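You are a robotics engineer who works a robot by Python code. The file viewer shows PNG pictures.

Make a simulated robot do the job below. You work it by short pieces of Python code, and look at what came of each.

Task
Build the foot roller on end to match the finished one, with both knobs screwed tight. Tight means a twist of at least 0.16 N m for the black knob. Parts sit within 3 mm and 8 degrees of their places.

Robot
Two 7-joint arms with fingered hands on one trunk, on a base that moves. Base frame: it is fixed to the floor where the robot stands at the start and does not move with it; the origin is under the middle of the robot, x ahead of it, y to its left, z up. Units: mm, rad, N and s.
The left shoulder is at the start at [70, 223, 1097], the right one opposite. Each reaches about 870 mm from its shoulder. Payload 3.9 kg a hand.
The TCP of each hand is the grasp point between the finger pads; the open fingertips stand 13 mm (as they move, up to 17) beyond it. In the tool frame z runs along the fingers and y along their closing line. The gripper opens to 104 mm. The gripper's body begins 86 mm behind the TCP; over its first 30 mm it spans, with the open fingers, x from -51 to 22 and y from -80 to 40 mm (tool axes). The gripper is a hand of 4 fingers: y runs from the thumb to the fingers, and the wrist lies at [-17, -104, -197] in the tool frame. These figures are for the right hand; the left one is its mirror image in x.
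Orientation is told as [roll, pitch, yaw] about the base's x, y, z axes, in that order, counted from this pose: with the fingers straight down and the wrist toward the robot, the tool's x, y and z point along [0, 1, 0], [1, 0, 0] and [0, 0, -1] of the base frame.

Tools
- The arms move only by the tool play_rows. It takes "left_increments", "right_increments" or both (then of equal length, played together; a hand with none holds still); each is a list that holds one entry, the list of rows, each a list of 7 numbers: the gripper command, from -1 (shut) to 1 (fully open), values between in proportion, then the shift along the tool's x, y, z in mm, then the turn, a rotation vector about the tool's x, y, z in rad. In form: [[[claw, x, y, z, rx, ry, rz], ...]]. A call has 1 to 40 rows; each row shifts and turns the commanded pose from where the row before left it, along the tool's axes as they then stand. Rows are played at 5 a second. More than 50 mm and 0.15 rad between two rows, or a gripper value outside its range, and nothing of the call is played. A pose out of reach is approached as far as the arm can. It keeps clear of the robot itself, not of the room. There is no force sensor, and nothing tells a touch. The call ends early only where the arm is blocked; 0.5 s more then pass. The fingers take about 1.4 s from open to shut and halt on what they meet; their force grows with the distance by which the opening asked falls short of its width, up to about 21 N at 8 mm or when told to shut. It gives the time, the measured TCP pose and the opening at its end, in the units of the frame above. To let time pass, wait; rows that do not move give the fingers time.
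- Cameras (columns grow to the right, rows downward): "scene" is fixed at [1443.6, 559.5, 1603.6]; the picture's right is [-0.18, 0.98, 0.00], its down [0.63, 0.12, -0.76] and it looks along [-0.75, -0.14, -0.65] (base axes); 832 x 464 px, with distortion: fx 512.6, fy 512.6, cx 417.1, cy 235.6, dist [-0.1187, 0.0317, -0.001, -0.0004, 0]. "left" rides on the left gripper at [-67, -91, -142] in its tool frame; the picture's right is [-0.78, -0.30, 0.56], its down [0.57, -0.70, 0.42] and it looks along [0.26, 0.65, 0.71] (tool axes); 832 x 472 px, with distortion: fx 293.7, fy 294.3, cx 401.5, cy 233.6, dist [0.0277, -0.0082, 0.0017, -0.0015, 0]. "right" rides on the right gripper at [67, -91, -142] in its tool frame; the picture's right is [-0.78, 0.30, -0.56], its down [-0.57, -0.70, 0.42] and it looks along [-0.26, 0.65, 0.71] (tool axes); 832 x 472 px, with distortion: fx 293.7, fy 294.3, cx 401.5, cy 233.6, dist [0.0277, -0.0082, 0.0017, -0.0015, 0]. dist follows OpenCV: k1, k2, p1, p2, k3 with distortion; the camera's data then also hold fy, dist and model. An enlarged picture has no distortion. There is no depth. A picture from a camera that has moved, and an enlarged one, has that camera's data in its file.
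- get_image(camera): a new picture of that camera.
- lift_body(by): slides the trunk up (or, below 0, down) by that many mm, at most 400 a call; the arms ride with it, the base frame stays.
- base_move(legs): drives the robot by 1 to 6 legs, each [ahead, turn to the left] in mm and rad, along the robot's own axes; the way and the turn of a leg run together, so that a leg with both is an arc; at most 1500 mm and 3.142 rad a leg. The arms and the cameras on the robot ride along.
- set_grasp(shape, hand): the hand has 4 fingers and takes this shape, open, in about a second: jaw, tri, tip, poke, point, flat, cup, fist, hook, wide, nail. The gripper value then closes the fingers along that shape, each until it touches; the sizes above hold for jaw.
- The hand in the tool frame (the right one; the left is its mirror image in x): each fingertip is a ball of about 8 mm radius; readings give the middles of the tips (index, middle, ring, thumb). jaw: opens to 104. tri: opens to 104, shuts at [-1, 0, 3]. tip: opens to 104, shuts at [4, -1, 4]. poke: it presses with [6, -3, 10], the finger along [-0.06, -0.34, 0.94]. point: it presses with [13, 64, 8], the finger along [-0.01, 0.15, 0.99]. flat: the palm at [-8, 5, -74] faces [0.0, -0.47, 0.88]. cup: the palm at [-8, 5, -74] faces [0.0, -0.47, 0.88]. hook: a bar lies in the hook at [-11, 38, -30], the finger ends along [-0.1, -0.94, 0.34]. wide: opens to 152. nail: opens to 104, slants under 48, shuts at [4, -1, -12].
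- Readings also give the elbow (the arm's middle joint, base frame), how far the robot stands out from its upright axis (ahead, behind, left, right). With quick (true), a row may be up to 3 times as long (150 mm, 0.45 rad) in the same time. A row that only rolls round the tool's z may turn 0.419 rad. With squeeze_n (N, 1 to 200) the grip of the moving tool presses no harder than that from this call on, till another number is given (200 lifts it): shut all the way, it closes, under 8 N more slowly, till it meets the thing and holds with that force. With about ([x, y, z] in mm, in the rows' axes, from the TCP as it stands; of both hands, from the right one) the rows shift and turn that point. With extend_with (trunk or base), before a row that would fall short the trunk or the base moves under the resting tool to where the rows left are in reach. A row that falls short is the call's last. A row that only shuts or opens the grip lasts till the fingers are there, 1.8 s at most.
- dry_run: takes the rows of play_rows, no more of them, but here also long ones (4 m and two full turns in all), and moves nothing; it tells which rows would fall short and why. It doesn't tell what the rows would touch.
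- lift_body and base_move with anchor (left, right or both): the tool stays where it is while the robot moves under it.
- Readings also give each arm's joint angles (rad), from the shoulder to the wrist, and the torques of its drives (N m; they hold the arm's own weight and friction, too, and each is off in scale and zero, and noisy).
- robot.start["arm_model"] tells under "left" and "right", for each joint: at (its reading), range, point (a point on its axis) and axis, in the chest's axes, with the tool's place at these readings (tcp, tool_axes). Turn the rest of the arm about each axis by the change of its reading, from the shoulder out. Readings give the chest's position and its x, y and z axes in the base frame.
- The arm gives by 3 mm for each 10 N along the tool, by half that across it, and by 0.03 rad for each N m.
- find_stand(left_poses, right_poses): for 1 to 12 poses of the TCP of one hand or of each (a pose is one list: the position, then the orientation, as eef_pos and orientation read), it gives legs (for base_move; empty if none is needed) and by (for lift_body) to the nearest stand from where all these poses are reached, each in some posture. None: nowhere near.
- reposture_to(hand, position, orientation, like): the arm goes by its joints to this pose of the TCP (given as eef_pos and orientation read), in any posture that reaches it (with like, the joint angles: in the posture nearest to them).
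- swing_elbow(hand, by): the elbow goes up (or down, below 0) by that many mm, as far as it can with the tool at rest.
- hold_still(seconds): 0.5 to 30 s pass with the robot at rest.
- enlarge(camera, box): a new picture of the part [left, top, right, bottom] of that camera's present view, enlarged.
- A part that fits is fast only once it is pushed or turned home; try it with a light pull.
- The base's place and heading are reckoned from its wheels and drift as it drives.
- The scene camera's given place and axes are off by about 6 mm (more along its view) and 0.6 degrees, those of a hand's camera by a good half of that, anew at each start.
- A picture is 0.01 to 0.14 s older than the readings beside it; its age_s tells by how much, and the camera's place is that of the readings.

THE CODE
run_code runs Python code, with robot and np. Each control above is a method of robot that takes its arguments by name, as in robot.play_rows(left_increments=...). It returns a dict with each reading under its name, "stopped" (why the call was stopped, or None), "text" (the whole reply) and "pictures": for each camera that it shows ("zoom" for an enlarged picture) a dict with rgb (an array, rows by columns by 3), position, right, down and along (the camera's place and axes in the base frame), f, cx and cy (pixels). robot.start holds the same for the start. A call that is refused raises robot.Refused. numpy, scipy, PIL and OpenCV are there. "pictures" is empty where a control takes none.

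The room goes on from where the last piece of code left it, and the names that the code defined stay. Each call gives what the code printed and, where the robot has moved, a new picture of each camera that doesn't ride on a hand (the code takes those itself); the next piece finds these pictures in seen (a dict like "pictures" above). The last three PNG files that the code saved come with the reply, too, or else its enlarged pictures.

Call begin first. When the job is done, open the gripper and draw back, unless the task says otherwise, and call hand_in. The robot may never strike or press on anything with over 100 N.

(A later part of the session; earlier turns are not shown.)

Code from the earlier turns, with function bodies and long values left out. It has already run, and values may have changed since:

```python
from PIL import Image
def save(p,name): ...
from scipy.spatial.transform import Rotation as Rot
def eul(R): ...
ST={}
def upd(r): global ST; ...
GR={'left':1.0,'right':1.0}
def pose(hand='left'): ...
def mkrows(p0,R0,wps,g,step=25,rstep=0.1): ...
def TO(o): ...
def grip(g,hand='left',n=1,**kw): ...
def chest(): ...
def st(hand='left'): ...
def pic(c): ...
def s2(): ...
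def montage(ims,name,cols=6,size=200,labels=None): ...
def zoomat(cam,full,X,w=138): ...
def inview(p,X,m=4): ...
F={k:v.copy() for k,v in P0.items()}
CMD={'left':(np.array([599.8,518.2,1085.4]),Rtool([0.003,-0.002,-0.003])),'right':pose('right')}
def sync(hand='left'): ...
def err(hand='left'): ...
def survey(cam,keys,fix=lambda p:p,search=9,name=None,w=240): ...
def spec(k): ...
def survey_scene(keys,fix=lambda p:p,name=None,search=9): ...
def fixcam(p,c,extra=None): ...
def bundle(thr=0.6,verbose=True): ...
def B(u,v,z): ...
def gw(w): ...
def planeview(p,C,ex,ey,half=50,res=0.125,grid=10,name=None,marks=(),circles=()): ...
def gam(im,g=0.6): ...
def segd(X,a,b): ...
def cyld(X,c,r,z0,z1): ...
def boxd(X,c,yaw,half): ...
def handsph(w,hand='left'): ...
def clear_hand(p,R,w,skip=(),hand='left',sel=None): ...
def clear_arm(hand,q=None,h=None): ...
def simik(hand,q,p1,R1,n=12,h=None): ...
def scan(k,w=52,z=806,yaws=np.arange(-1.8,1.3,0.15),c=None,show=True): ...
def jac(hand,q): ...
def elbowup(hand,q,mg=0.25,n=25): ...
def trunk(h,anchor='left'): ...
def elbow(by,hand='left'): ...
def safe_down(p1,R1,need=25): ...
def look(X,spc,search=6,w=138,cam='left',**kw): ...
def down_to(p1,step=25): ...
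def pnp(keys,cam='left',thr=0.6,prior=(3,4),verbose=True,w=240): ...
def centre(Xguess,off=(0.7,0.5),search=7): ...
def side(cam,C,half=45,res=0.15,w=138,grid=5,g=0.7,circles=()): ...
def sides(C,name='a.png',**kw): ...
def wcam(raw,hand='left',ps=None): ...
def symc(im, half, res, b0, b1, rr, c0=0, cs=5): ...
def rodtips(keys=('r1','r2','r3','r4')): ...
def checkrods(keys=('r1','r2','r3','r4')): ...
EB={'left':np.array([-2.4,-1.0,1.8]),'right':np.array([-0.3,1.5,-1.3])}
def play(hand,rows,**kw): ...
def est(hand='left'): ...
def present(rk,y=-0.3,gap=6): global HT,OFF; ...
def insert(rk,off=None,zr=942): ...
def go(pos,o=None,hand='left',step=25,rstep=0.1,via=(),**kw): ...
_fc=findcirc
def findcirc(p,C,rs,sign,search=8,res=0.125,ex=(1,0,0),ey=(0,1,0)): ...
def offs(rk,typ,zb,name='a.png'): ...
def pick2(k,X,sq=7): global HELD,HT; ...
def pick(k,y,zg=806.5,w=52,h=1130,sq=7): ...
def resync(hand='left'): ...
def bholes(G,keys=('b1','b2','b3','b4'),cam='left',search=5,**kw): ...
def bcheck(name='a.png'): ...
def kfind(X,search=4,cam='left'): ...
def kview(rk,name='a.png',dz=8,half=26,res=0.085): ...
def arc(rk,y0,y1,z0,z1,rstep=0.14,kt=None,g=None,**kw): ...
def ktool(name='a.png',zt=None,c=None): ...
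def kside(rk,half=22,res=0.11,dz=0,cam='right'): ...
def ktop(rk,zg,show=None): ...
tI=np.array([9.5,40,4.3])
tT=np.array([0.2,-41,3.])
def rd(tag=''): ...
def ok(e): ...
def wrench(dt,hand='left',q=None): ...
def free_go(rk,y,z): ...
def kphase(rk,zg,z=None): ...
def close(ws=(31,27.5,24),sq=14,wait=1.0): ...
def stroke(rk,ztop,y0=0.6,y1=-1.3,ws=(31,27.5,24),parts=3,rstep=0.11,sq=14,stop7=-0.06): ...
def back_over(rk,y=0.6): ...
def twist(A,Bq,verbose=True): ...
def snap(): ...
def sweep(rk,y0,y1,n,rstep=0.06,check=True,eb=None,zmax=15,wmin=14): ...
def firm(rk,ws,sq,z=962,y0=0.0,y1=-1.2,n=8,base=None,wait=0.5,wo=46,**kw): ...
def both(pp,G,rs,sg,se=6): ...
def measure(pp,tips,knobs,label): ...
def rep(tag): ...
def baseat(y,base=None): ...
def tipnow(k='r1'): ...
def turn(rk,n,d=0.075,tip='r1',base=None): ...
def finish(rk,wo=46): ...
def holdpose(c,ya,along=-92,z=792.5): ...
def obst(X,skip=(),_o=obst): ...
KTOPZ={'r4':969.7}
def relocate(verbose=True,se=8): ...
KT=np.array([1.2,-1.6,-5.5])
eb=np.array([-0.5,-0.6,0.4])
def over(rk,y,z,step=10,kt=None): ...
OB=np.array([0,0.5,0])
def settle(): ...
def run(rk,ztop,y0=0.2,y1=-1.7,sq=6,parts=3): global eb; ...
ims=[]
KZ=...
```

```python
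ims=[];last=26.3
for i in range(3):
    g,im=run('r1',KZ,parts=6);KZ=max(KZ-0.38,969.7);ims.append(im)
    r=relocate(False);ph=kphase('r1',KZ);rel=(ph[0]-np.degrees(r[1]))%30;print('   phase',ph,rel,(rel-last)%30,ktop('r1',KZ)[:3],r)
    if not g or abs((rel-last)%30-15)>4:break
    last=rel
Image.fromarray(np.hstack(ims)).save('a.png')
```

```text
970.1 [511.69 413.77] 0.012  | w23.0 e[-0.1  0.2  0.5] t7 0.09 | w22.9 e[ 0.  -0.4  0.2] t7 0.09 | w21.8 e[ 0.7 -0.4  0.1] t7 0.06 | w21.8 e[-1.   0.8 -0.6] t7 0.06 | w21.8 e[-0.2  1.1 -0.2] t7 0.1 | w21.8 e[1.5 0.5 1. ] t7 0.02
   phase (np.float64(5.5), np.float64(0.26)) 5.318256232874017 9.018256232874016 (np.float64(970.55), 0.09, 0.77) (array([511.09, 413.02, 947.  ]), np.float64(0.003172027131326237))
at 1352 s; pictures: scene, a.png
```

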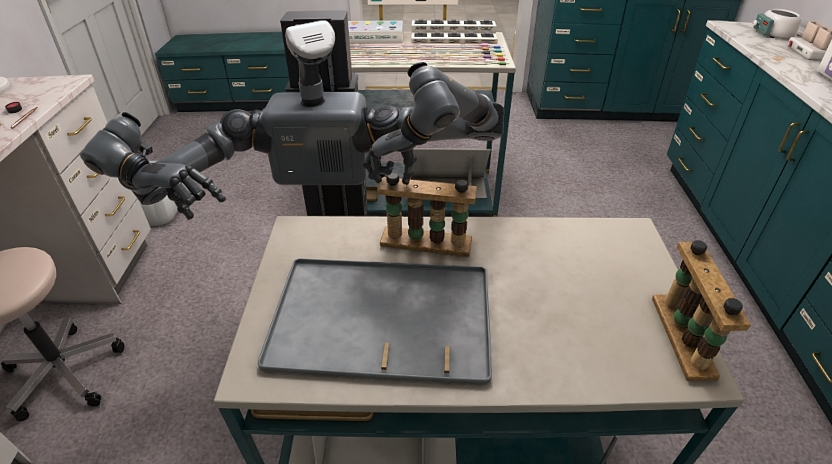

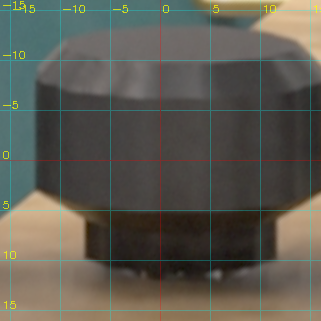

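```python
last=rel;ims=[]
for i in range(2):
    g,im=run('r1',KZ,parts=4,y1=-1.4);ims.append(im)
    arc('r1',eul(CMD['left'][1])[2],-1.7,0,0)
    r=relocate(False);ph=kphase('r1',KZ);rel=(ph[0]-np.degrees(r[1]))%30;d_=(rel-last+15)%30-15;print('   phase',ph,rel,d_,ktop('r1',KZ)[:3],r)
    last=rel
    break
g,im=run('r1',KZ,parts=3,y1=-0.6);ims.append(im);arc('r1',eul(CMD['left'][1])[2],-1.7,0,0)
r=relocate(False);ph=kphase('r1',KZ);rel=(ph[0]-np.degrees(r[1]))%30;d_=(rel-last+15)%30-15;print('   phase',ph,rel,d_,ktop('r1',KZ)[:3],r);last=rel
Image.fromarray(np.hstack(ims)).save('a.png')
```

```text
969.8 [511.17 413.09] 0.004  | w21.1 e[-0.1 -1.2 -0.1] t7 -0.01 | w20.3 e[ 0.5 -0.7 -0. ] t7 0.07 | w20.2 e[ 0.8 -1.4  0.2] t7 0.04 | w19.6 e[ 0.6 -1.7  0.7] t7 0.04
   phase (np.float64(28.8), np.float64(0.27)) 2.6357543295116557 -2.682501903362361 (np.float64(970.36), 0.15, 0.52) (array([506.37, 409.48, 947.  ]), np.float64(-0.06694654234760584))
969.8 [507.96 409.29] -0.068  | w20.5 e[-0.4  0.  -0.7] t7 0.0 | w20.4 e[-0.5  0.1 -0.7] t7 -0.2
   phase (np.float64(28.4), np.float64(0.26)) 2.176200166026618 -0.45955416348503775 (np.float64(970.44), 0.18, 0.69) (array([506.48, 409.38, 947.  ]), np.float64(-0.06590712611152108))
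at 1383 s; pictures: scene, a.png
```

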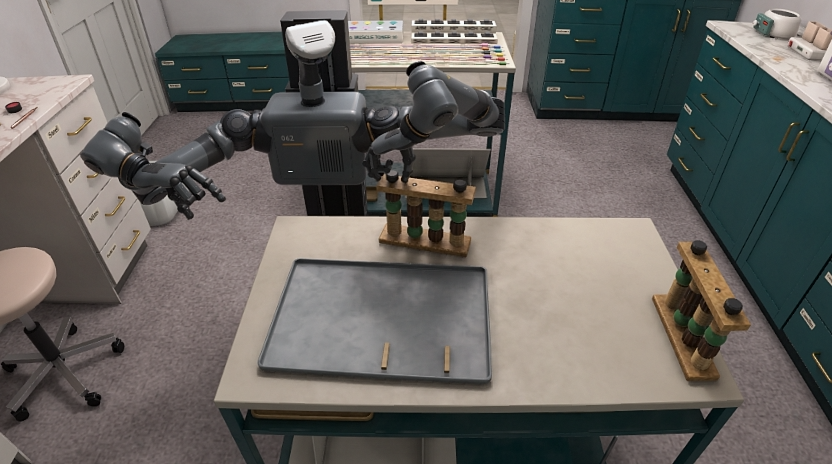

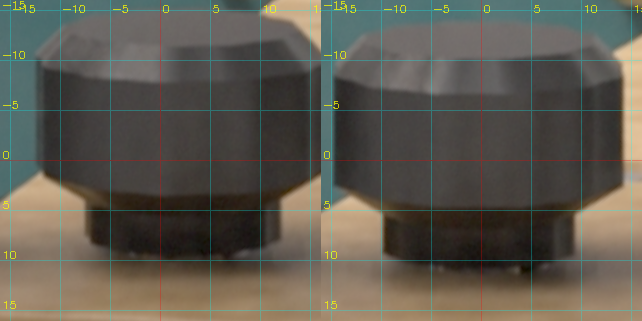

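```python
st('left');st('right');print(CMD['left'][0],eul(CMD['left'][1]),GR)
r=relocate();print(r)
p=robot.get_image(camera='scene')
from PIL import Image
Image.fromarray(p['pictures']['scene']['rgb']).save('sc.png')
```

```text
left [501.  331.2 962.4] [-0.001, -0.004, -1.692] w 42.9 q [ 1.39  1.59 -0.64  1.8   2.62 -1.78 -0.9 ] el [239.1, 525.1, 994.1] h 891.6
right [704.  -29.3 978.1] [-0.004, -0.546, 1.507] w 85.3 q [ 0.95  0.98 -0.04  1.73  2.   -1.41 -0.41] el [486.4, -348.6, 850.9] h 891.6
[501.26 330.84 963.46] [ 0.   0.  -1.7] {'left': -0.15384615384615385, 'right': 0.6153846153846154}
reloc {'r2': array([0. , 0.1]), 'r3': array([0.2, 0. ]), 'r4': array([0., 0.])}
(array([506.56, 409.45, 947.  ]), np.float64(-0.06598668548528204))
at 1383 s; pictures: sc.png
```

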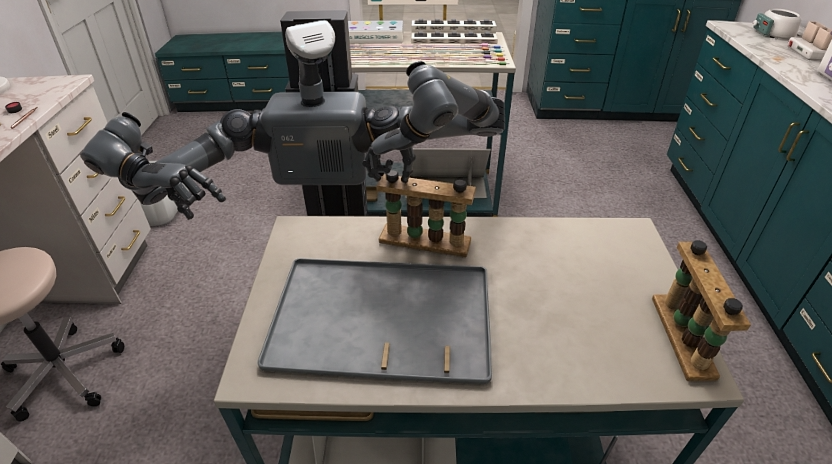

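```python
c,ya=r
P_,R_=holdpose(c,ya);print(P_,eul(R_),R_.round(2))
ptsR={'wrist':[-17,-104,-197],'cam':[67,-91,-142],'b1':[-51,-80,-86],'b2':[22,-80,-86],'b3':[-51,40,-86],'b4':[22,40,-86],'b5':[-51,75,-129],'b6':[25,75,-129],'b7':[25,-69,-129],'b8':[-51,-69,-129]}
for k,v in ptsR.items():print('R',k,(P_+R_@np.array(v)).round(0))
for y in(0.15,-0.35):
  Pl=np.r_[F['r1'][:2],962.5];Rl=TO(y)
  for k,v in ptsR.items():print('L',y,k,(Pl+Rl@(np.array(v)*[-1,1,1])).round(0))
print(ST['left_fingertips'],ST['right_fingertips'])
```

```text
[499.28 311.61 793.07] [ 0.55  0.05 -0.17] [[ 0.17  0.98  0.05]
 [ 0.84 -0.17  0.52]
 [ 0.52 -0.05 -0.85]]
R wrist [384. 213. 957.]
R cam [414. 309. 953.]
R b1 [408. 238. 844.]
R b2 [420. 299. 882.]
R b3 [526. 217. 838.]
R b4 [538. 278. 876.]
R b5 [558. 189. 873.]
R b6 [571. 253. 913.]
R b7 [429. 277. 919.]
R b8 [416. 214. 880.]
L 0.15 wrist [ 396.  333. 1160.]
L 0.15 cam [ 421.  252. 1104.]
L 0.15 b1 [ 415.  370. 1048.]
L 0.15 b2 [ 426.  298. 1048.]
L 0.15 b3 [ 533.  388. 1048.]
L 0.15 b4 [ 544.  316. 1048.]
L 0.15 b5 [ 568.  394. 1092.]
L 0.15 b6 [ 579.  318. 1092.]
L 0.15 b7 [ 437.  297. 1092.]
L 0.15 b8 [ 426.  372. 1092.]
L -0.35 wrist [ 410.  384. 1160.]
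L -0.35 cam [ 393.  300. 1104.]
L -0.35 b1 [ 444.  407. 1048.]
L -0.35 b2 [ 419.  339. 1048.]
L -0.35 b3 [ 557.  366. 1048.]
L -0.35 b4 [ 531.  298. 1048.]
L -0.35 b5 [ 589.  354. 1092.]
L -0.35 b6 [ 563.  283. 1092.]
L -0.35 b7 [ 428.  332. 1092.]
L -0.35 b8 [ 454.  403. 1092.]
[[-9.1, 29.7, 3.9], [11.1, 28.6, 3.6], [30.4, -7.5, -54.0], [0.5, -31.9, 3.0]] [[10.9, 49.4, 5.2], [-11.6, -4.9, -45.7], [-29.5, -6.6, -53.9], [0.1, -50.4, 3.6]]
at 1383 s; pictures: none, as the robot has not moved
```

```python
grip(gw(46))
free_go('r1',0.0,963.5);st()
print(err())
```

```text
left [503.2 330.1 962.8] [0.0, 0.002, 0.006] w 44.8 q [ 1.3   2.   -0.49  2.37  2.   -1.37  0.76] el [121.2, 513.9, 1022.3] h 891.6
(array([ 0.47, -0.81, -1.1 ]), array([-0.01,  2.  ,  6.  ]))
at 1387 s; pictures: scene
```

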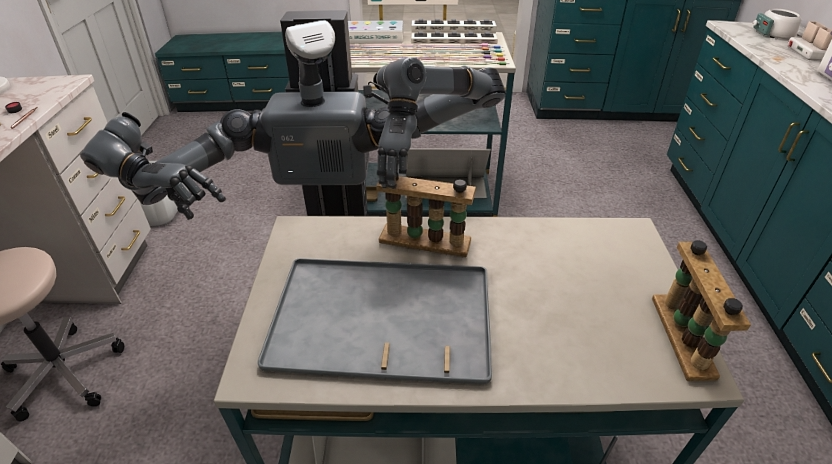

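```python
r=relocate();print(r);c,ya=r
P_,R_=holdpose(c,ya);ax=np.array([-np.sin(ya),np.cos(ya),0])
grip(gw(80),hand='right')
go(P_-ax*90+[0,0,90],R_,hand='right',step=30,rstep=0.12,via=[([600,60,980],[0.3,-0.2,0.7])]);st('right');print(err('right'))
```

```text
reloc {'r2': array([-0.1,  0.2]), 'r3': array([0.1, 0.1]), 'r4': array([-0.1,  0. ])}
(array([506.52, 409.64, 947.  ]), np.float64(-0.06614618829421433))
right [491.  221.5 885.6] [0.542, 0.039, -0.172] w 79.0 q [ 1.65  0.6  -1.02  2.35  1.11 -1.82  2.52] el [537.5, -176.3, 963.4] h 891.7
(array([-2.28, -0.49,  2.53]), array([-6.68, -5.98,  0.25]))
at 1392 s; pictures: scene, 1654_zoom.png
```

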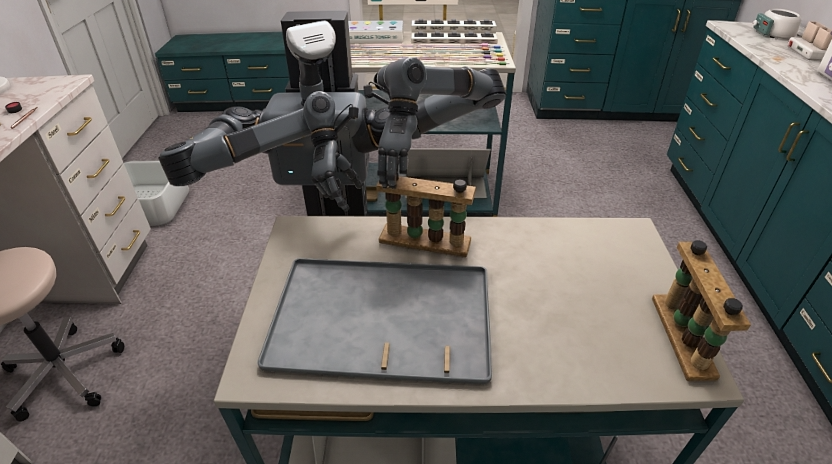

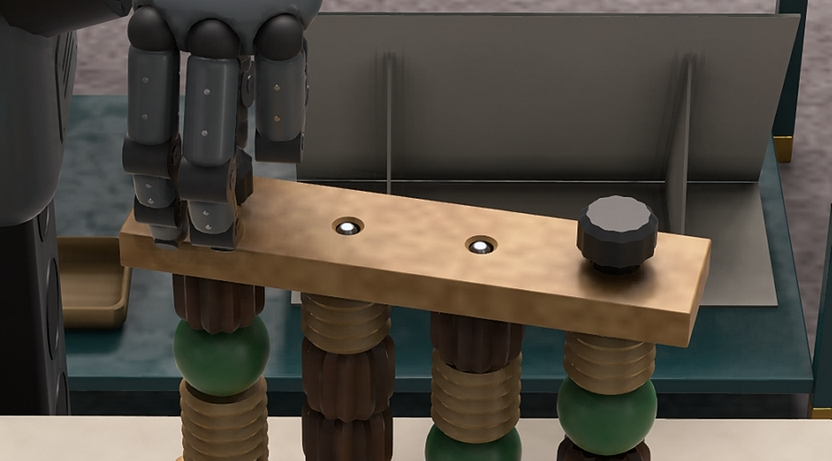

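```python
go(P_-ax*50+[0,0,25],R_,hand='right',step=15);st('right');print(err('right'))
z=robot.enlarge(camera='scene',box=[280,60,580,280])
```

```text
right [494.6 260.4 819.4] [0.542, 0.04, -0.17] w 79.0 q [ 1.62  0.49 -1.23  2.27  0.92 -1.73  2.58] el [541.0, -147.5, 943.9] h 892.3
(array([-1.32, -1.5 ,  1.33]), array([-6.5 , -5.  ,  2.25]))
at 1393 s; pictures: scene, 1659_zoom.png
```

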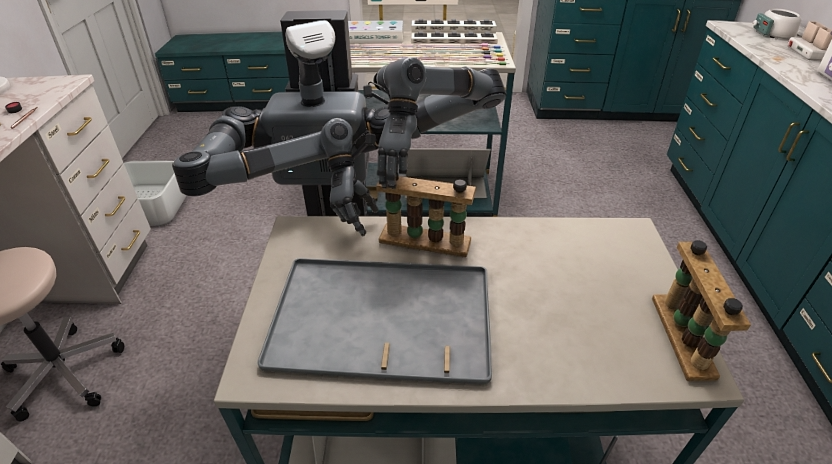

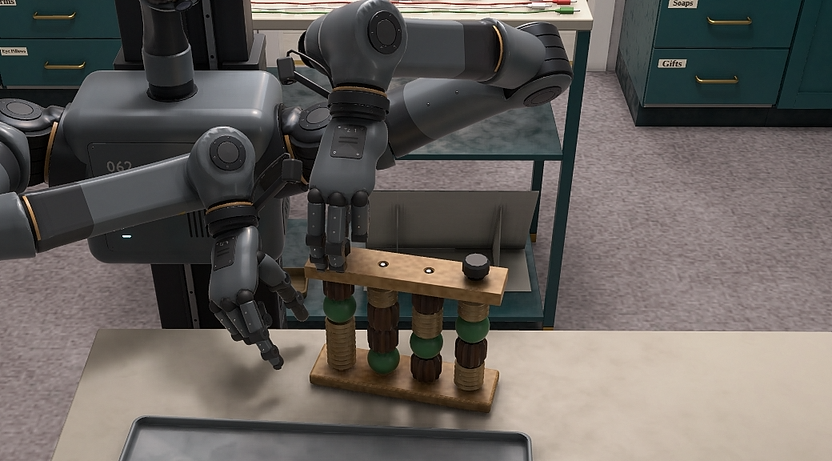

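```python
go(P_-EB['right'],R_,hand='right',step=8);st('right');print(err('right'),pose('right')[0]-P_)
d=pose('right')[0]-P_
if np.linalg.norm(d)>1: go(CMD['right'][0]-d,R_,hand='right',step=2);print(pose('right')[0]-P_)
grip(gw(72),hand='right');print(ST['right_gripper_width'])
print(relocate());st();print(err())
z=robot.enlarge(camera='scene',box=[320,130,500,270])
```

```text
right [499.6 312.5 792.7] [0.542, 0.04, -0.17] w 79.0 q [ 1.64  0.34 -1.31  2.08  0.85 -1.67  2.58] el [535.9, -100.6, 932.3] h 892.3
(array([-1.17, -0.14,  1.6 ]), array([-6.5 , -5.  ,  2.25])) [ 0.37  0.7  -0.37]
74.6
reloc {'r2': array([0., 0.]), 'r3': array([0.2, 0. ]), 'r4': array([-0.1, -0.2])}
(array([506.59, 409.62, 947.  ]), np.float64(-0.06509916178050901))
left [503.5 330.3 962.7] [0.002, 0.002, 0.006] w 44.8 q [ 1.42  1.99 -0.6   2.38  1.98 -1.38  0.77] el [119.4, 511.7, 1018.9] h 892.3
(array([ 0.77, -0.61, -1.2 ]), array([1.99, 2.01, 6.  ]))
at 1396 s; pictures: scene, 1663_zoom.png, 1664_zoom.png
```

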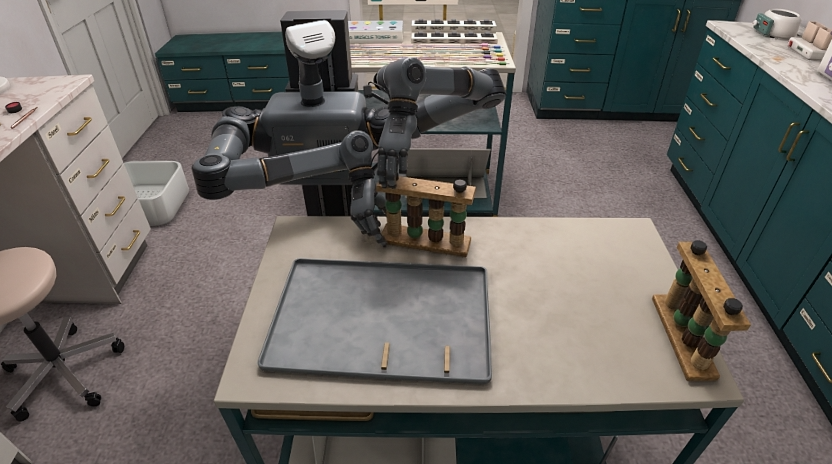

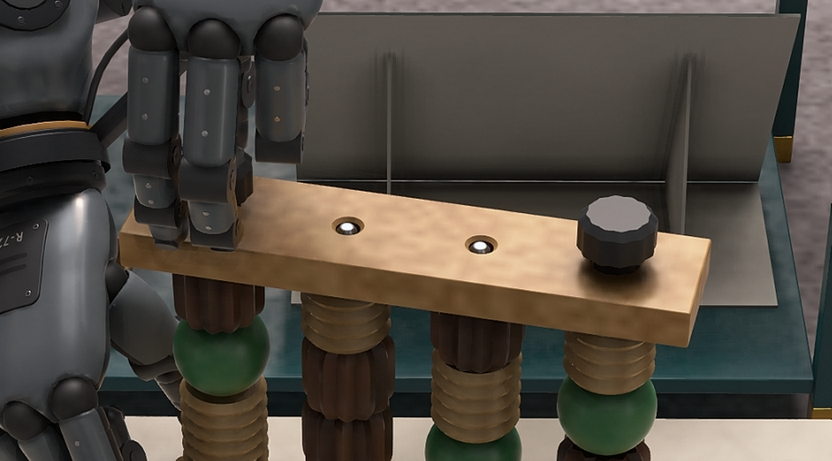

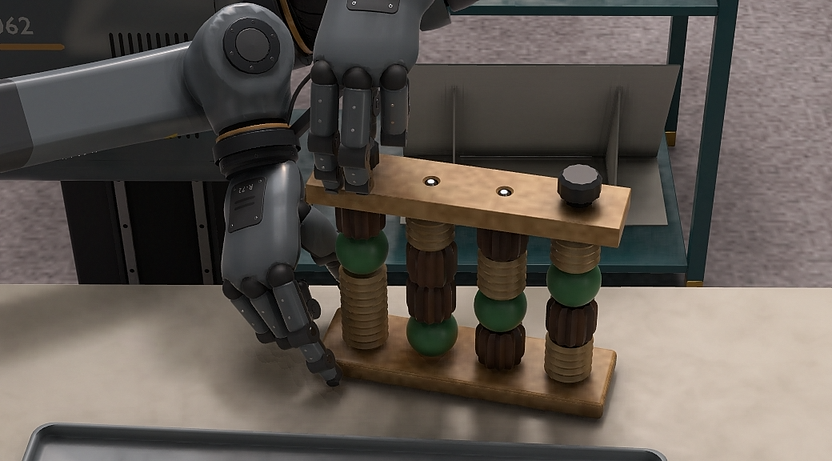

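```python
grip(gw(82),hand='right')
go(P_-ax*50+[0,0,25],R_,hand='right',step=10)
go(P_-ax*90+[0,0,90],R_,hand='right',step=20)
go([680,60,960],[0,-0.55,1.5],hand='right',step=30,rstep=0.12,via=[([600,60,980],[0.3,-0.2,0.7])]);st('right')
print(relocate())
print(tI,tT)
```

```text
right [677.9  60.7 960.9] [-0.003, -0.554, 1.507] w 84.0 q [ 0.99  0.93 -0.22  1.89  1.9  -1.2  -0.28] el [492.5, -330.5, 848.1] h 893.5
reloc {'r2': array([-0.1,  0. ]), 'r3': array([0.1, 0. ]), 'r4': array([-0.1, -0.2])}
(array([506.55, 409.59, 947.  ]), np.float64(-0.06525652234420307))
[ 9.5 40.   4.3] [  0.2 -41.    3. ]
at 1404 s; pictures: scene, 1670_zoom.png
```

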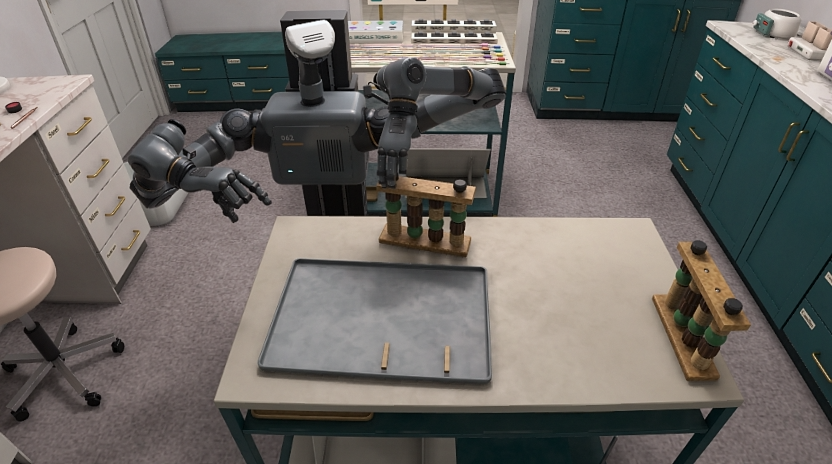

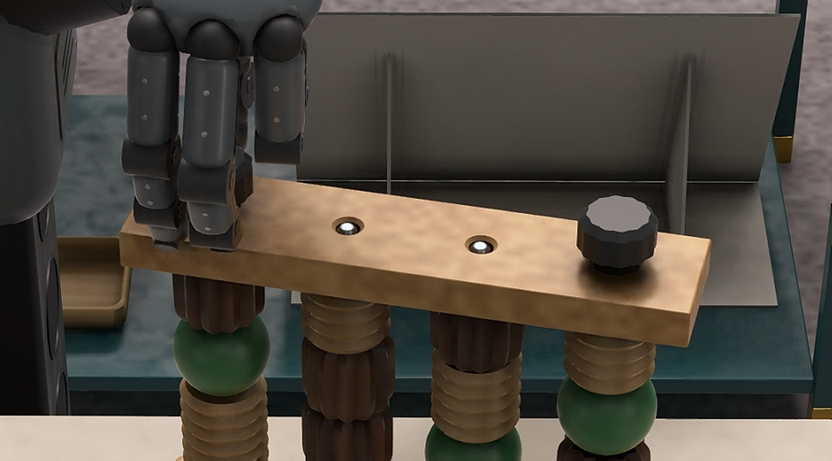

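```python
upd(robot.set_grasp(shape='poke',hand='right'));print(ST['right_fingertips'],ST['right_gripper_width'])
GR['right']=1.0
c=np.array([506.55,409.6,0]);ya=-0.0655;ax=np.array([-np.sin(ya),np.cos(ya),0]);nn=np.array([np.cos(ya),np.sin(ya),0])
tipI=np.array(ST['right_fingertips'][0])
for o in ([0,-0.55,2.0],[0,-0.45,1.9],[0,-0.35,1.9]):
  Rs=TO(o);T=c+ax*65+nn*(33.5+8)+[0,0,793.5];Ps=T-Rs@tipI
  print(o,Ps.round(1),{k:(Ps+Rs@np.array(ptsR[k])).round(0).tolist() for k in('wrist','cam')},'finger dir',(Rs@[-0.06,-0.34,0.94]).round(2))
  print('  tips',[(Ps+Rs@np.array(t)).round(0).tolist() for t in ST['right_fingertips']])
  p,R=CMD['right']
  rows=mkrows(p,R,[(np.array([680,280,930.]),TO([0,-0.55,1.7])),(Ps+[45,-10,50],Rs),(Ps+[15,0,0],Rs),(Ps,Rs)],1.0,40,0.15)
  print(robot.dry_run(right_increments=[rows])['text'][:500])
```

```text
[[6.4, -6.6, 0.5], [-10.9, -3.1, -40.6], [-30.3, -6.6, -48.5], [17.7, 4.4, -33.7]] 0.0
[0, -0.55, 2.0] [555.8 479.3 797.4] {'wrist': [651.0, 312.0, 911.0], 'cam': [558.0, 313.0, 871.0]} finger dir [-0.03  0.21 -0.98]
  tips [[552.0, 472.0, 794.0], [576.0, 462.0, 830.0], [596.0, 464.0, 835.0], [545.0, 459.0, 828.0]]
right hand would fall short: row 12 (row 12: the arm would meet the robot's body; short by 15.0 mm and 0.017 rad; another posture of the arm reaches the last pose; with extend_with the robot looks for a place from which the rows are in reach)
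right fingertips at the last pose, as now bent (base frame): [[550.0, 470.0, 794.0], [573.0, 461.0, 831.0], [594.0, 462.0, 835.0], [543.0, 458.0, 828.0]]
[0, -0.45, 1.9] [556.4 479.2 796.8] {'wrist': [630.0, 315.0, 929.0], 'cam': [539.0, 322.0, 885.0]} finger dir [ 0.02  0.12 -0.99]
  tips [[552.0, 472.0, 794.0], [573.0, 463.0, 832.0], [594.0, 463.0, 838.0], [543.0, 463.0, 829.0]]
right hand would fall short: row 15 (row 15: the arm would meet the other arm; short by 10.0 mm and 0.0 rad; another posture of the arm reaches the last pose; with extend_with the robot looks for a place from which the rows are in reach)
right fingertips at the last pose, as now bent (base frame): [[550.0, 470.0, 794.0], [571.0, 462.0, 832.0], [591.0, 462.0, 838.0], [541.0, 462.0, 829.0]]
[0, -0.35, 1.9] [556.3 479.5 796.2] {'wrist': [626.0, 329.0, 946.0], 'cam': [536.0, 331.0, 898.0]} finger dir [ 0.06  0.02 -1.  ]
  tips [[552.0, 472.0, 794.0], [572.0, 467.0, 833.0], [592.0, 468.0, 840.0], [542.0, 467.0, 829.0]]
right hand would fall short: row 12, 14, 15 (row 12: the arm would meet the robot's body; short by 15.0 mm and 0.017 rad; the last pose is in reach with the trunk moved by 50.0 mm; with extend_with the robot looks for a place from which the rows are in reach)
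right fingertips at the last pose, as now bent (base frame): [[550.0, 470.0, 794.0], [570.0, 466.0, 834.0], [590.0, 466.0, 840.0], [539.0, 465.0, 829.0]]
at 1405 s; pictures: scene
```

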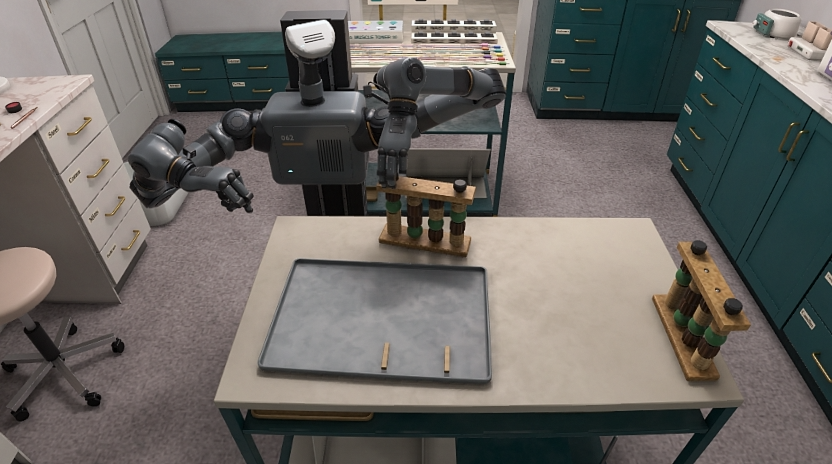

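```python
def stoppose(al,yw,pit,lean,off=0):
  Rs=Rot.from_rotvec(ax*lean).as_matrix()@TO([0,pit,yw]);T=c+ax*al+nn*(33.5+8+off)+[0,0,793.5];return T-Rs@tipI,Rs
for a in [(30,1.6,-0.7,0.35),(30,1.75,-0.7,0.25),(45,1.55,-0.8,0.35),(15,1.6,-0.6,0.35),(55,1.5,-0.8,0.4)]:
  Ps,Rs=stoppose(*a)
  print(a,Ps.round(1),{k:(Ps+Rs@np.array(ptsR[k])).round(0).tolist() for k in('wrist','cam')},'finger dir',(Rs@[-0.06,-0.34,0.94]).round(2))
  print('  tips',[(Ps+Rs@np.array(t)).round(0).tolist() for t in ST['right_fingertips']], 'lowest box z',min((Ps+Rs@np.array([x,y,z]))[2] for x in(-51,24) for y in(-56,42) for z in(-129,-35)).round(0))
  p,R=CMD['right']
  rows=mkrows(p,R,[(np.array([660,240,920.]),TO([0,-0.65,1.5])),(Ps+[30,-30,40],Rs),(Ps+[15,0,0],Rs),(Ps,Rs)],1.0,40,0.15)
  print('  ',robot.dry_run(right_increments=[rows])['text'][:260])
```

```text
(30, 1.6, -0.7, 0.35) [557.4 441.6 795.8] {'wrist': [607.0, 234.0, 862.0], 'cam': [515.0, 277.0, 860.0]} finger dir [-0.27  0.37 -0.89]
  tips [[550.0, 437.0, 794.0], [578.0, 413.0, 818.0], [598.0, 406.0, 815.0], [551.0, 422.0, 828.0]] lowest box z 768.0
   every row is in reach
right fingertips at the last pose, as now bent (base frame): [[548.0, 435.0, 793.0], [577.0, 412.0, 819.0], [596.0, 404.0, 816.0], [549.0, 421.0, 828.0]]
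(30, 1.75, -0.7, 0.25) [556.4 442.5 796.7] {'wrist': [628.0, 241.0, 861.0], 'cam': [532.0, 271.0, 852.0]} finger dir [-0.23  0.37 -0.9 ]
  tips [[550.0, 437.0, 794.0], [579.0, 416.0, 821.0], [600.0, 412.0, 819.0], [550.0, 421.0, 828.0]] lowest box z 772.0
   every row is in reach
right fingertips at the last pose, as now bent (base frame): [[548.0, 435.0, 794.0], [577.0, 415.0, 821.0], [597.0, 410.0, 819.0], [547.0, 419.0, 828.0]]
(45, 1.55, -0.8, 0.35) [558.8 455.8 796.1] {'wrist': [591.0, 240.0, 846.0], 'cam': [503.0, 291.0, 848.0]} finger dir [-0.24  0.46 -0.86]
  tips [[551.0, 452.0, 794.0], [577.0, 424.0, 816.0], [596.0, 415.0, 812.0], [551.0, 434.0, 827.0]] lowest box z 763.0
   every row is in reach
right fingertips at the last pose, as now bent (base frame): [[549.0, 450.0, 794.0], [575.0, 423.0, 817.0], [594.0, 414.0, 813.0], [548.0, 433.0, 827.0]]
(15, 1.6, -0.6, 0.35) [556.2 427.1 795.4] {'wrist': [612.0, 228.0, 881.0], 'cam': [519.0, 268.0, 875.0]} finger dir [-0.28  0.27 -0.92]
  tips [[549.0, 422.0, 794.0], [578.0, 401.0, 821.0], [598.0, 395.0, 818.0], [550.0, 410.0, 829.0]] lowest box z 773.0
   every row is in reach
right fingertips at the last pose, as now bent (base frame): [[548.0, 420.0, 794.0], [576.0, 400.0, 821.0], [596.0, 393.0, 819.0], [548.0, 409.0, 830.0]]
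(55, 1.5, -0.8, 0.4) [559.7 465.4 795.7] {'wrist': [585.0, 249.0, 847.0], 'cam': [500.0, 304.0, 853.0]} finger dir [-0.26  0.46 -0.85]
  tips [[552.0, 462.0, 794.0], [578.0, 433.0, 816.0], [596.0, 423.0, 811.0], [552.0, 445.0, 827.0]] lowest box z 761.0
   every row is in reach
right fingertips at the last pose, as now bent (base frame): [[550.0, 460.0, 793.0], [576.0, 432.0, 816.0], [594.0, 422.0, 811.0], [550.0, 444.0, 827.0]]
at 1405 s; pictures: scene
```

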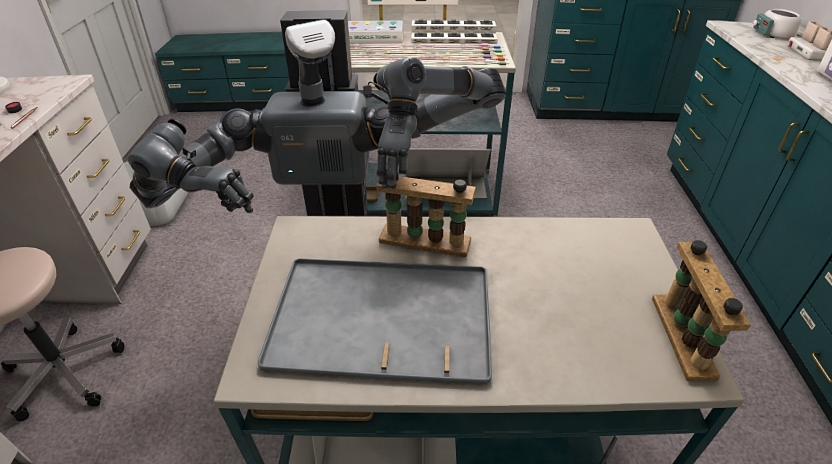

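```python
def clr(Ps,Rs):
    cam=Ps+Rs@np.array(ptsR['cam']);u=(cam-c)@nn;v=(cam-c)@ax
    dcam=np.hypot(max(u-21,0),max(-103-v,0))
    box=[Ps+Rs@np.array([x,y,z]) for x in(-51,24) for y in(-56,42) for z in(-129,-45)]
    return round(dcam),round(min((b-c)@nn for b in box)-21),round(min(b[2] for b in box)-784),round((Ps+Rs@np.array(ptsR['wrist']))[2]-784)
for a in [(20,1.8,-0.4,0.35),(20,1.9,-0.45,0.3),(10,1.9,-0.4,0.35),(30,1.85,-0.45,0.3),(0,1.9,-0.45,0.3),(20,1.75,-0.35,0.45),(20,2.0,-0.55,0.2)]:
  Ps,Rs=stoppose(*a);p,R=CMD['right']
  rows=mkrows(p,R,[(np.array([660,240,920.]),TO([0,-0.55,1.6])),(Ps+[30,-30,40],Rs),(Ps+[15,0,0],Rs),(Ps,Rs)],1.0,40,0.15)
  print(a,clr(Ps,Rs),{k:(Ps+Rs@np.array(ptsR[k])).round(0).tolist() for k in('wrist','cam')},robot.dry_run(right_increments=[rows])['text'][:130].split('\n')[0])
```

```text
(20, 1.8, -0.4, 0.35) (42, 18, 6, 120) {'wrist': [655.0, 267.0, 904.0], 'cam': [555.0, 281.0, 893.0]} every row is in reach
(20, 1.9, -0.45, 0.3) (53, 15, 5, 113) {'wrist': [664.0, 268.0, 897.0], 'cam': [564.0, 275.0, 882.0]} every row is in reach
(10, 1.9, -0.4, 0.35) (60, 16, 4, 115) {'wrist': [669.0, 264.0, 899.0], 'cam': [568.0, 269.0, 888.0]} every row is in reach
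(30, 1.85, -0.45, 0.3) (41, 15, 6, 115) {'wrist': [657.0, 274.0, 899.0], 'cam': [557.0, 286.0, 884.0]} every row is in reach
(0, 1.9, -0.45, 0.3) (65, 15, 5, 113) {'wrist': [662.0, 248.0, 897.0], 'cam': [562.0, 255.0, 882.0]} every row is in reach
(20, 1.75, -0.35, 0.45) (44, 24, 2, 120) {'wrist': [661.0, 270.0, 904.0], 'cam': [561.0, 287.0, 900.0]} every row is in reach
(20, 2.0, -0.55, 0.2) (62, 10, 6, 103) {'wrist': [669.0, 266.0, 887.0], 'cam': [570.0, 267.0, 866.0]} every row is in reach
at 1405 s; pictures: scene
```

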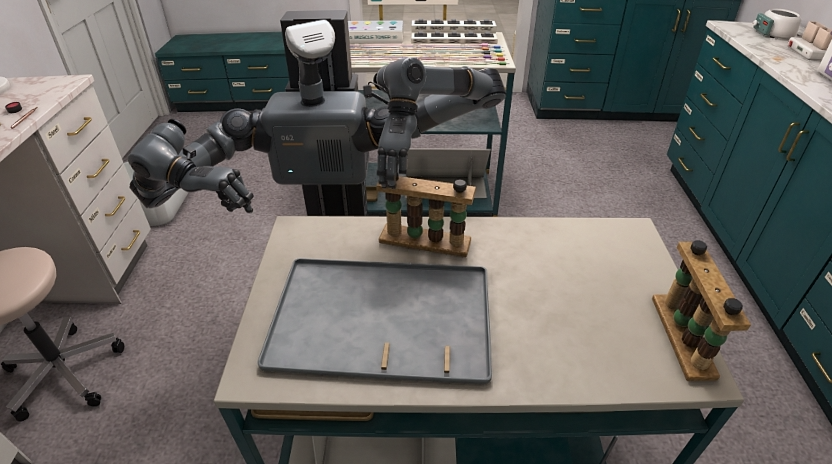

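```python
Ps,Rs=stoppose(20,1.9,-0.4,0.3);print(clr(Ps,Rs))
go(Ps+[40,-30,50],Rs,hand='right',step=25,rstep=0.1,via=[([670,240,930],[0,-0.5,1.7])]);st('right')
go(Ps+nn*20+[0,0,10],Rs,hand='right',step=12);st('right');print(err('right'));print(err('left'))
z=robot.enlarge(camera='scene',box=[300,140,500,290])
```

```text
(51, 13, 8, 122)
right [590.1 403.7 846.4] [0.314, -0.491, 1.766] w 0.0 q [ 1.46  0.02 -0.62  0.96  1.86 -1.17 -0.56] el [508.5, -42.2, 876.1] h 893.8
right [570.7 432.2 805.4] [0.314, -0.491, 1.764] w 0.0 q [ 1.46 -0.03 -0.72  0.9   1.9  -1.07 -0.61] el [503.0, -27.5, 871.1] h 891.5
(array([-3.41, -0.92,  0.08]), array([-5.52, -2.45,  1.17]))
(array([ 0.77, -0.51, -1.  ]), array([1.99, 2.01, 6.  ]))
at 1410 s; pictures: scene, 1693_zoom.png
```

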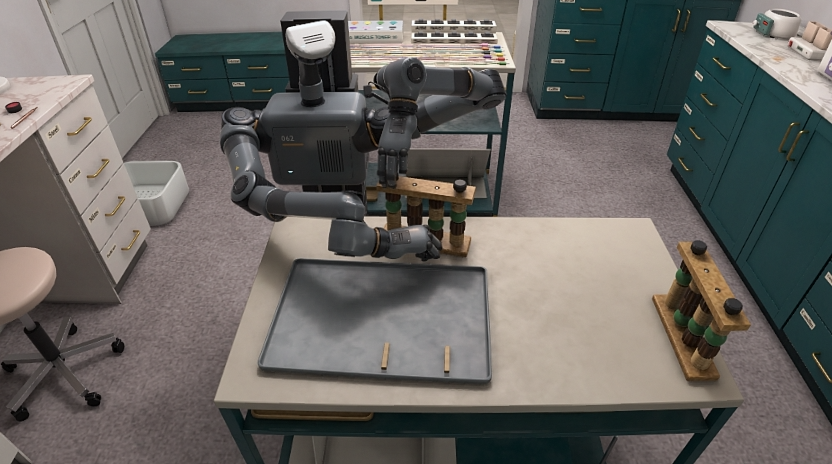

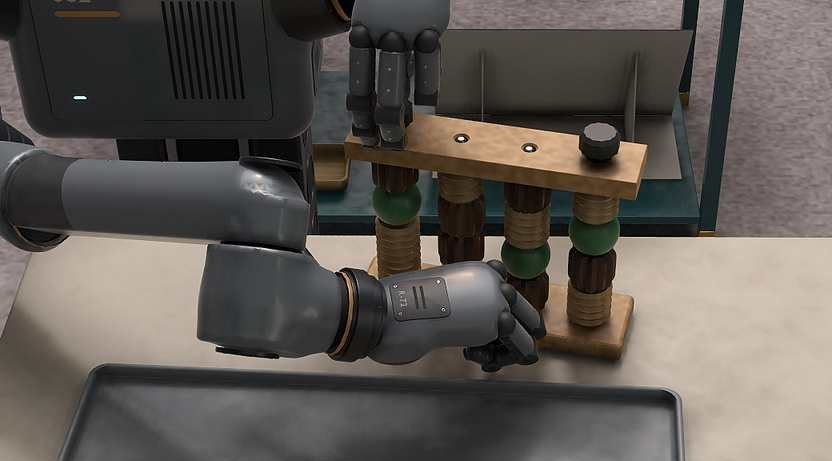

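```python
go(Ps+nn*6-err('right')[0]+[0,0,0.5],Rs,hand='right',step=4);st('right')
p,R=pose('right');T=p+R@np.array(ST['right_fingertips'][0]);print(T,(T-c)@nn-8,(T-c)@ax)
print(relocate())
save(pic('right'),'r.png')
EB['right']=err('right')[0]
z=look(T,None,cam='right',w=138);save(z,'r2.png')
```

```text
right [560.9 433.4 795.8] [0.313, -0.492, 1.766] w 0.0 q [ 1.43 -0.02 -0.75  0.97  1.88 -1.04 -0.58] el [502.3, -32.7, 856.8] h 891.5
[557.47 421.45 793.15] 42.03292407346217 15.153390683453514
reloc {'r2': array([-0.1,  0.1]), 'r3': array([0.2, 0. ]), 'r4': array([-0.1, -0.2])}
(array([506.55, 409.65, 947.  ]), np.float64(-0.06549341885140884))
at 1412 s; pictures: scene, r.png, r2.png
```

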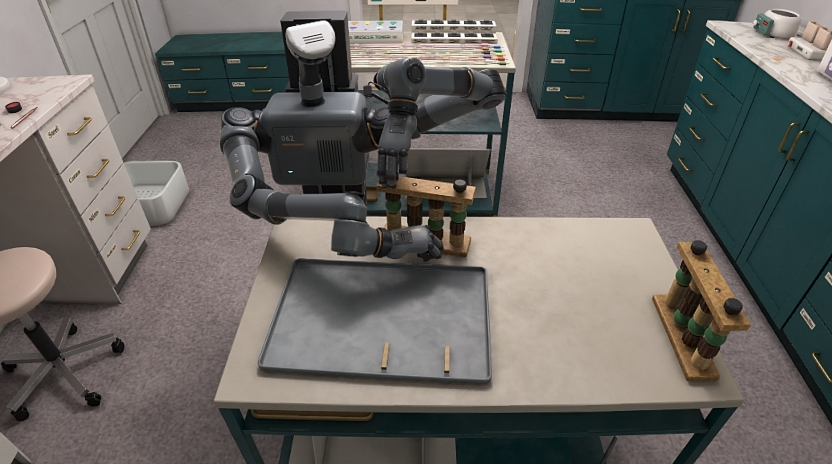

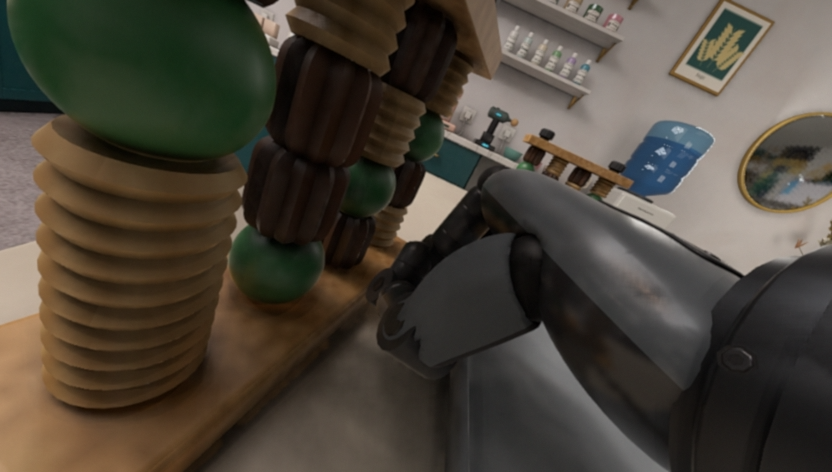

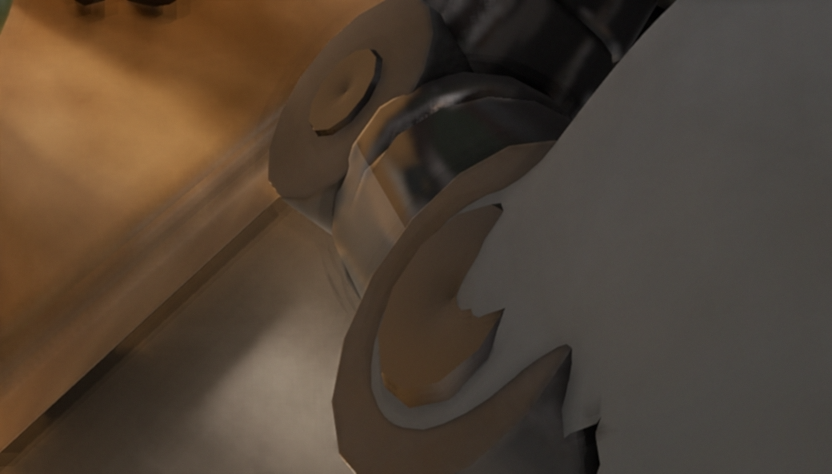

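```python
print(ST['right_fingertips'])
def tipR():
    p,R=pose('right');T=p+R@np.array(ST['right_fingertips'][0]);return np.array([(T-c)@nn-8,(T-c)@ax,T[2]]).round(1)
go(CMD['right'][0]-nn*3+ax*5+[0,0,1],None,hand='right',step=3);print(tipR())
for i in range(6):
    go(CMD['right'][0]-nn*1.5,None,hand='right',step=2);rr=relocate(False)
    print(tipR(),ST['right_fingertips'][0],rr[0][:2],round(rr[1],4))
    if rr[0][0]<506.2 or tipR()[0]<33.5:break
```

```text
[[6.3, -11.0, -1.0], [-11.5, -3.3, -45.0], [-30.5, -7.3, -53.5], [17.6, 2.3, -34.5]]
[ 40.   20.1 794.7]
[ 38.2  21.  795.6] [6.3, -11.0, -1.0] [506.51 409.63] -0.0657
[ 36.3  19.4 795.8] [6.3, -11.5, -1.6] [506.59 409.6 ] -0.0658
[ 35.7  19.9 795.8] [6.3, -11.5, -1.6] [506.55 409.58] -0.066
[ 34.5  19.5 795. ] [6.3, -11.5, -1.6] [506.51 409.57] -0.066
[ 32.2  19.1 795.2] [6.3, -11.5, -1.6] [506.58 409.64] -0.065
at 1416 s; pictures: scene, 1706_zoom.png, 1708_zoom.png, 1710_zoom.png
```

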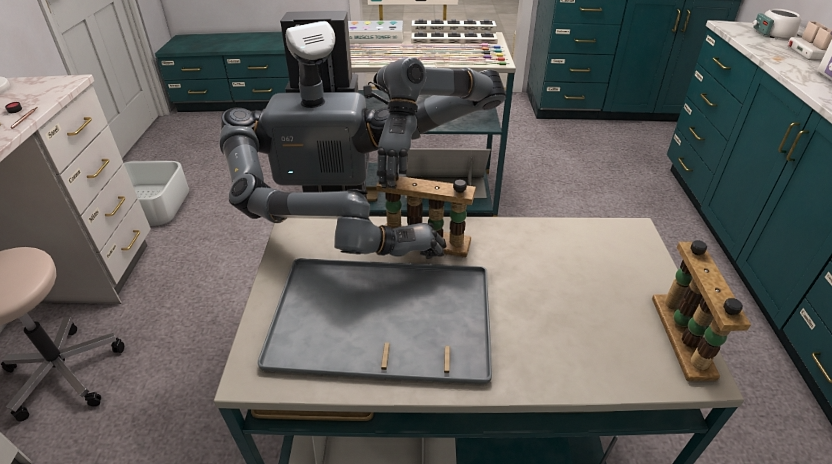

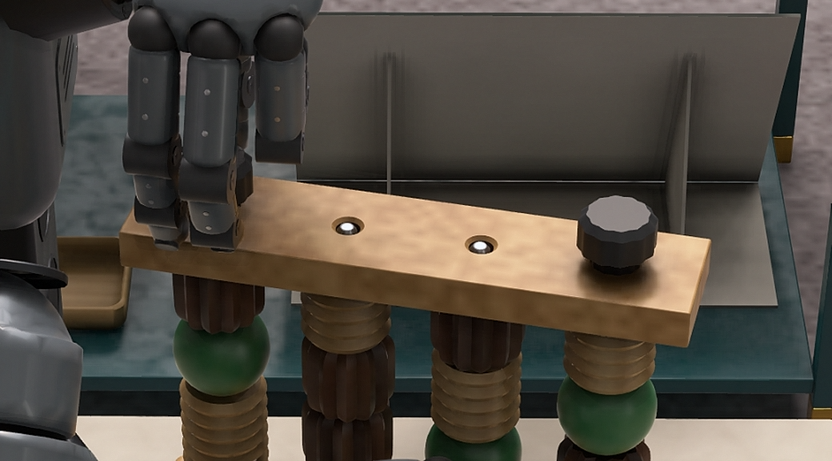

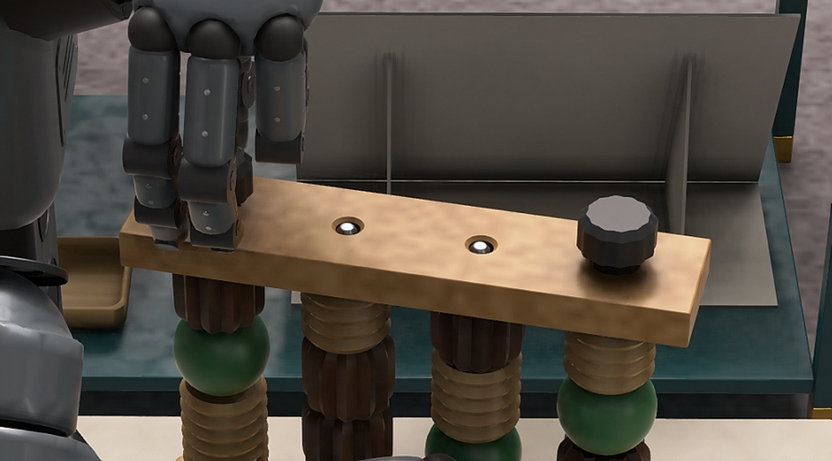

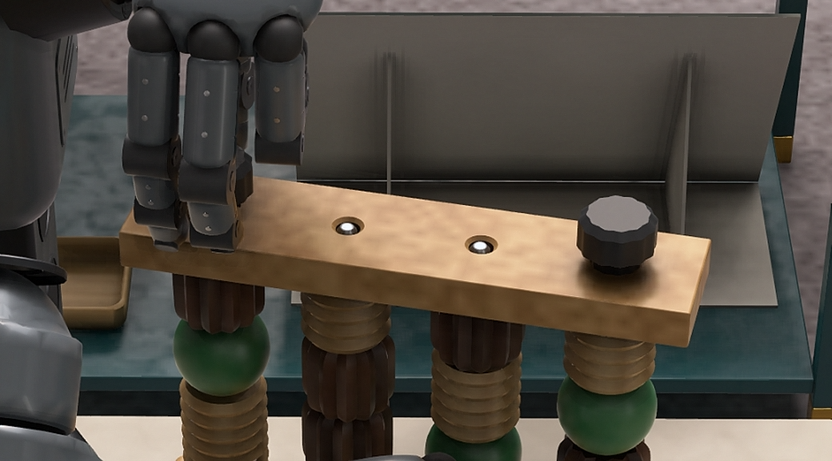

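```python
go(CMD['right'][0]+[0,0,-1],None,hand='right',step=2)
for i in range(5):
    rr=relocate(False)
    print(tipR(),ST['right_fingertips'][0],rr[0][:2],round(rr[1],4),err('right')[0])
    if rr[0][0]<506.25:break
    go(CMD['right'][0]-nn*1.0,None,hand='right',step=2)
save(pic('right'),'r.png')
```

```text
[ 28.5  26.4 796.8] [6.9, -2.8, 1.8] [499.77 410.89] -0.024 [-2.2  -3.04  2.06]
at 1418 s; pictures: scene, r.png
```

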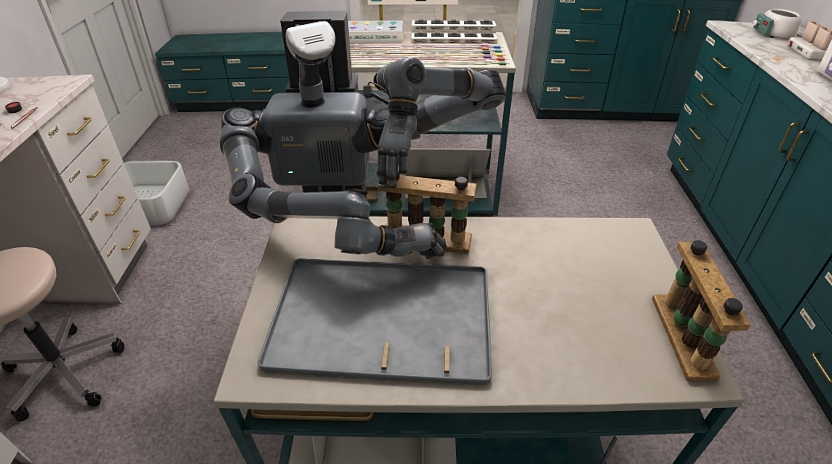

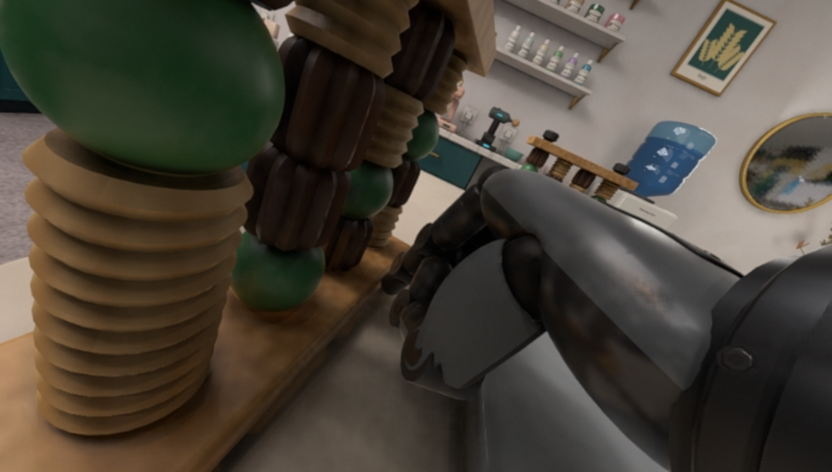

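```python
print(ST['right_fingertips'],ST['right_gripper_width'],ST['left_fingertips'],err('left'),err('right'),GR)
print(relocate(True,10),F['r1'],F['r4'])
z=robot.enlarge(camera='scene',box=[360,160,500,270])
```

```text
[[6.9, -2.8, 1.8], [-11.5, -3.3, -45.0], [-30.5, -7.3, -53.5], [19.7, -3.9, -34.6]] 0.0 [[-9.7, 30.9, 3.9], [11.6, 29.3, 4.2], [30.4, -7.5, -54.0], [0.4, -31.5, 3.4]] (array([-0.73, -0.61, -0.4 ]), array([1.99, 3.01, 6.  ])) (array([-2.2 , -3.04,  2.06]), array([-4.54, -2.27,  5.17])) {'left': -0.11538461538461542, 'right': 1.0}
reloc {'r2': array([-0.5,  0.1]), 'r3': array([-0.8,  0. ]), 'r4': array([-1.6,  0. ])}
(array([499.09, 410.96, 947.  ]), np.float64(-0.013136491914342276)) [498.07 333.27 961.  ] [500.12 488.65 961.  ]
at 1418 s; pictures: 1716_zoom.png, 1717_zoom.png
```

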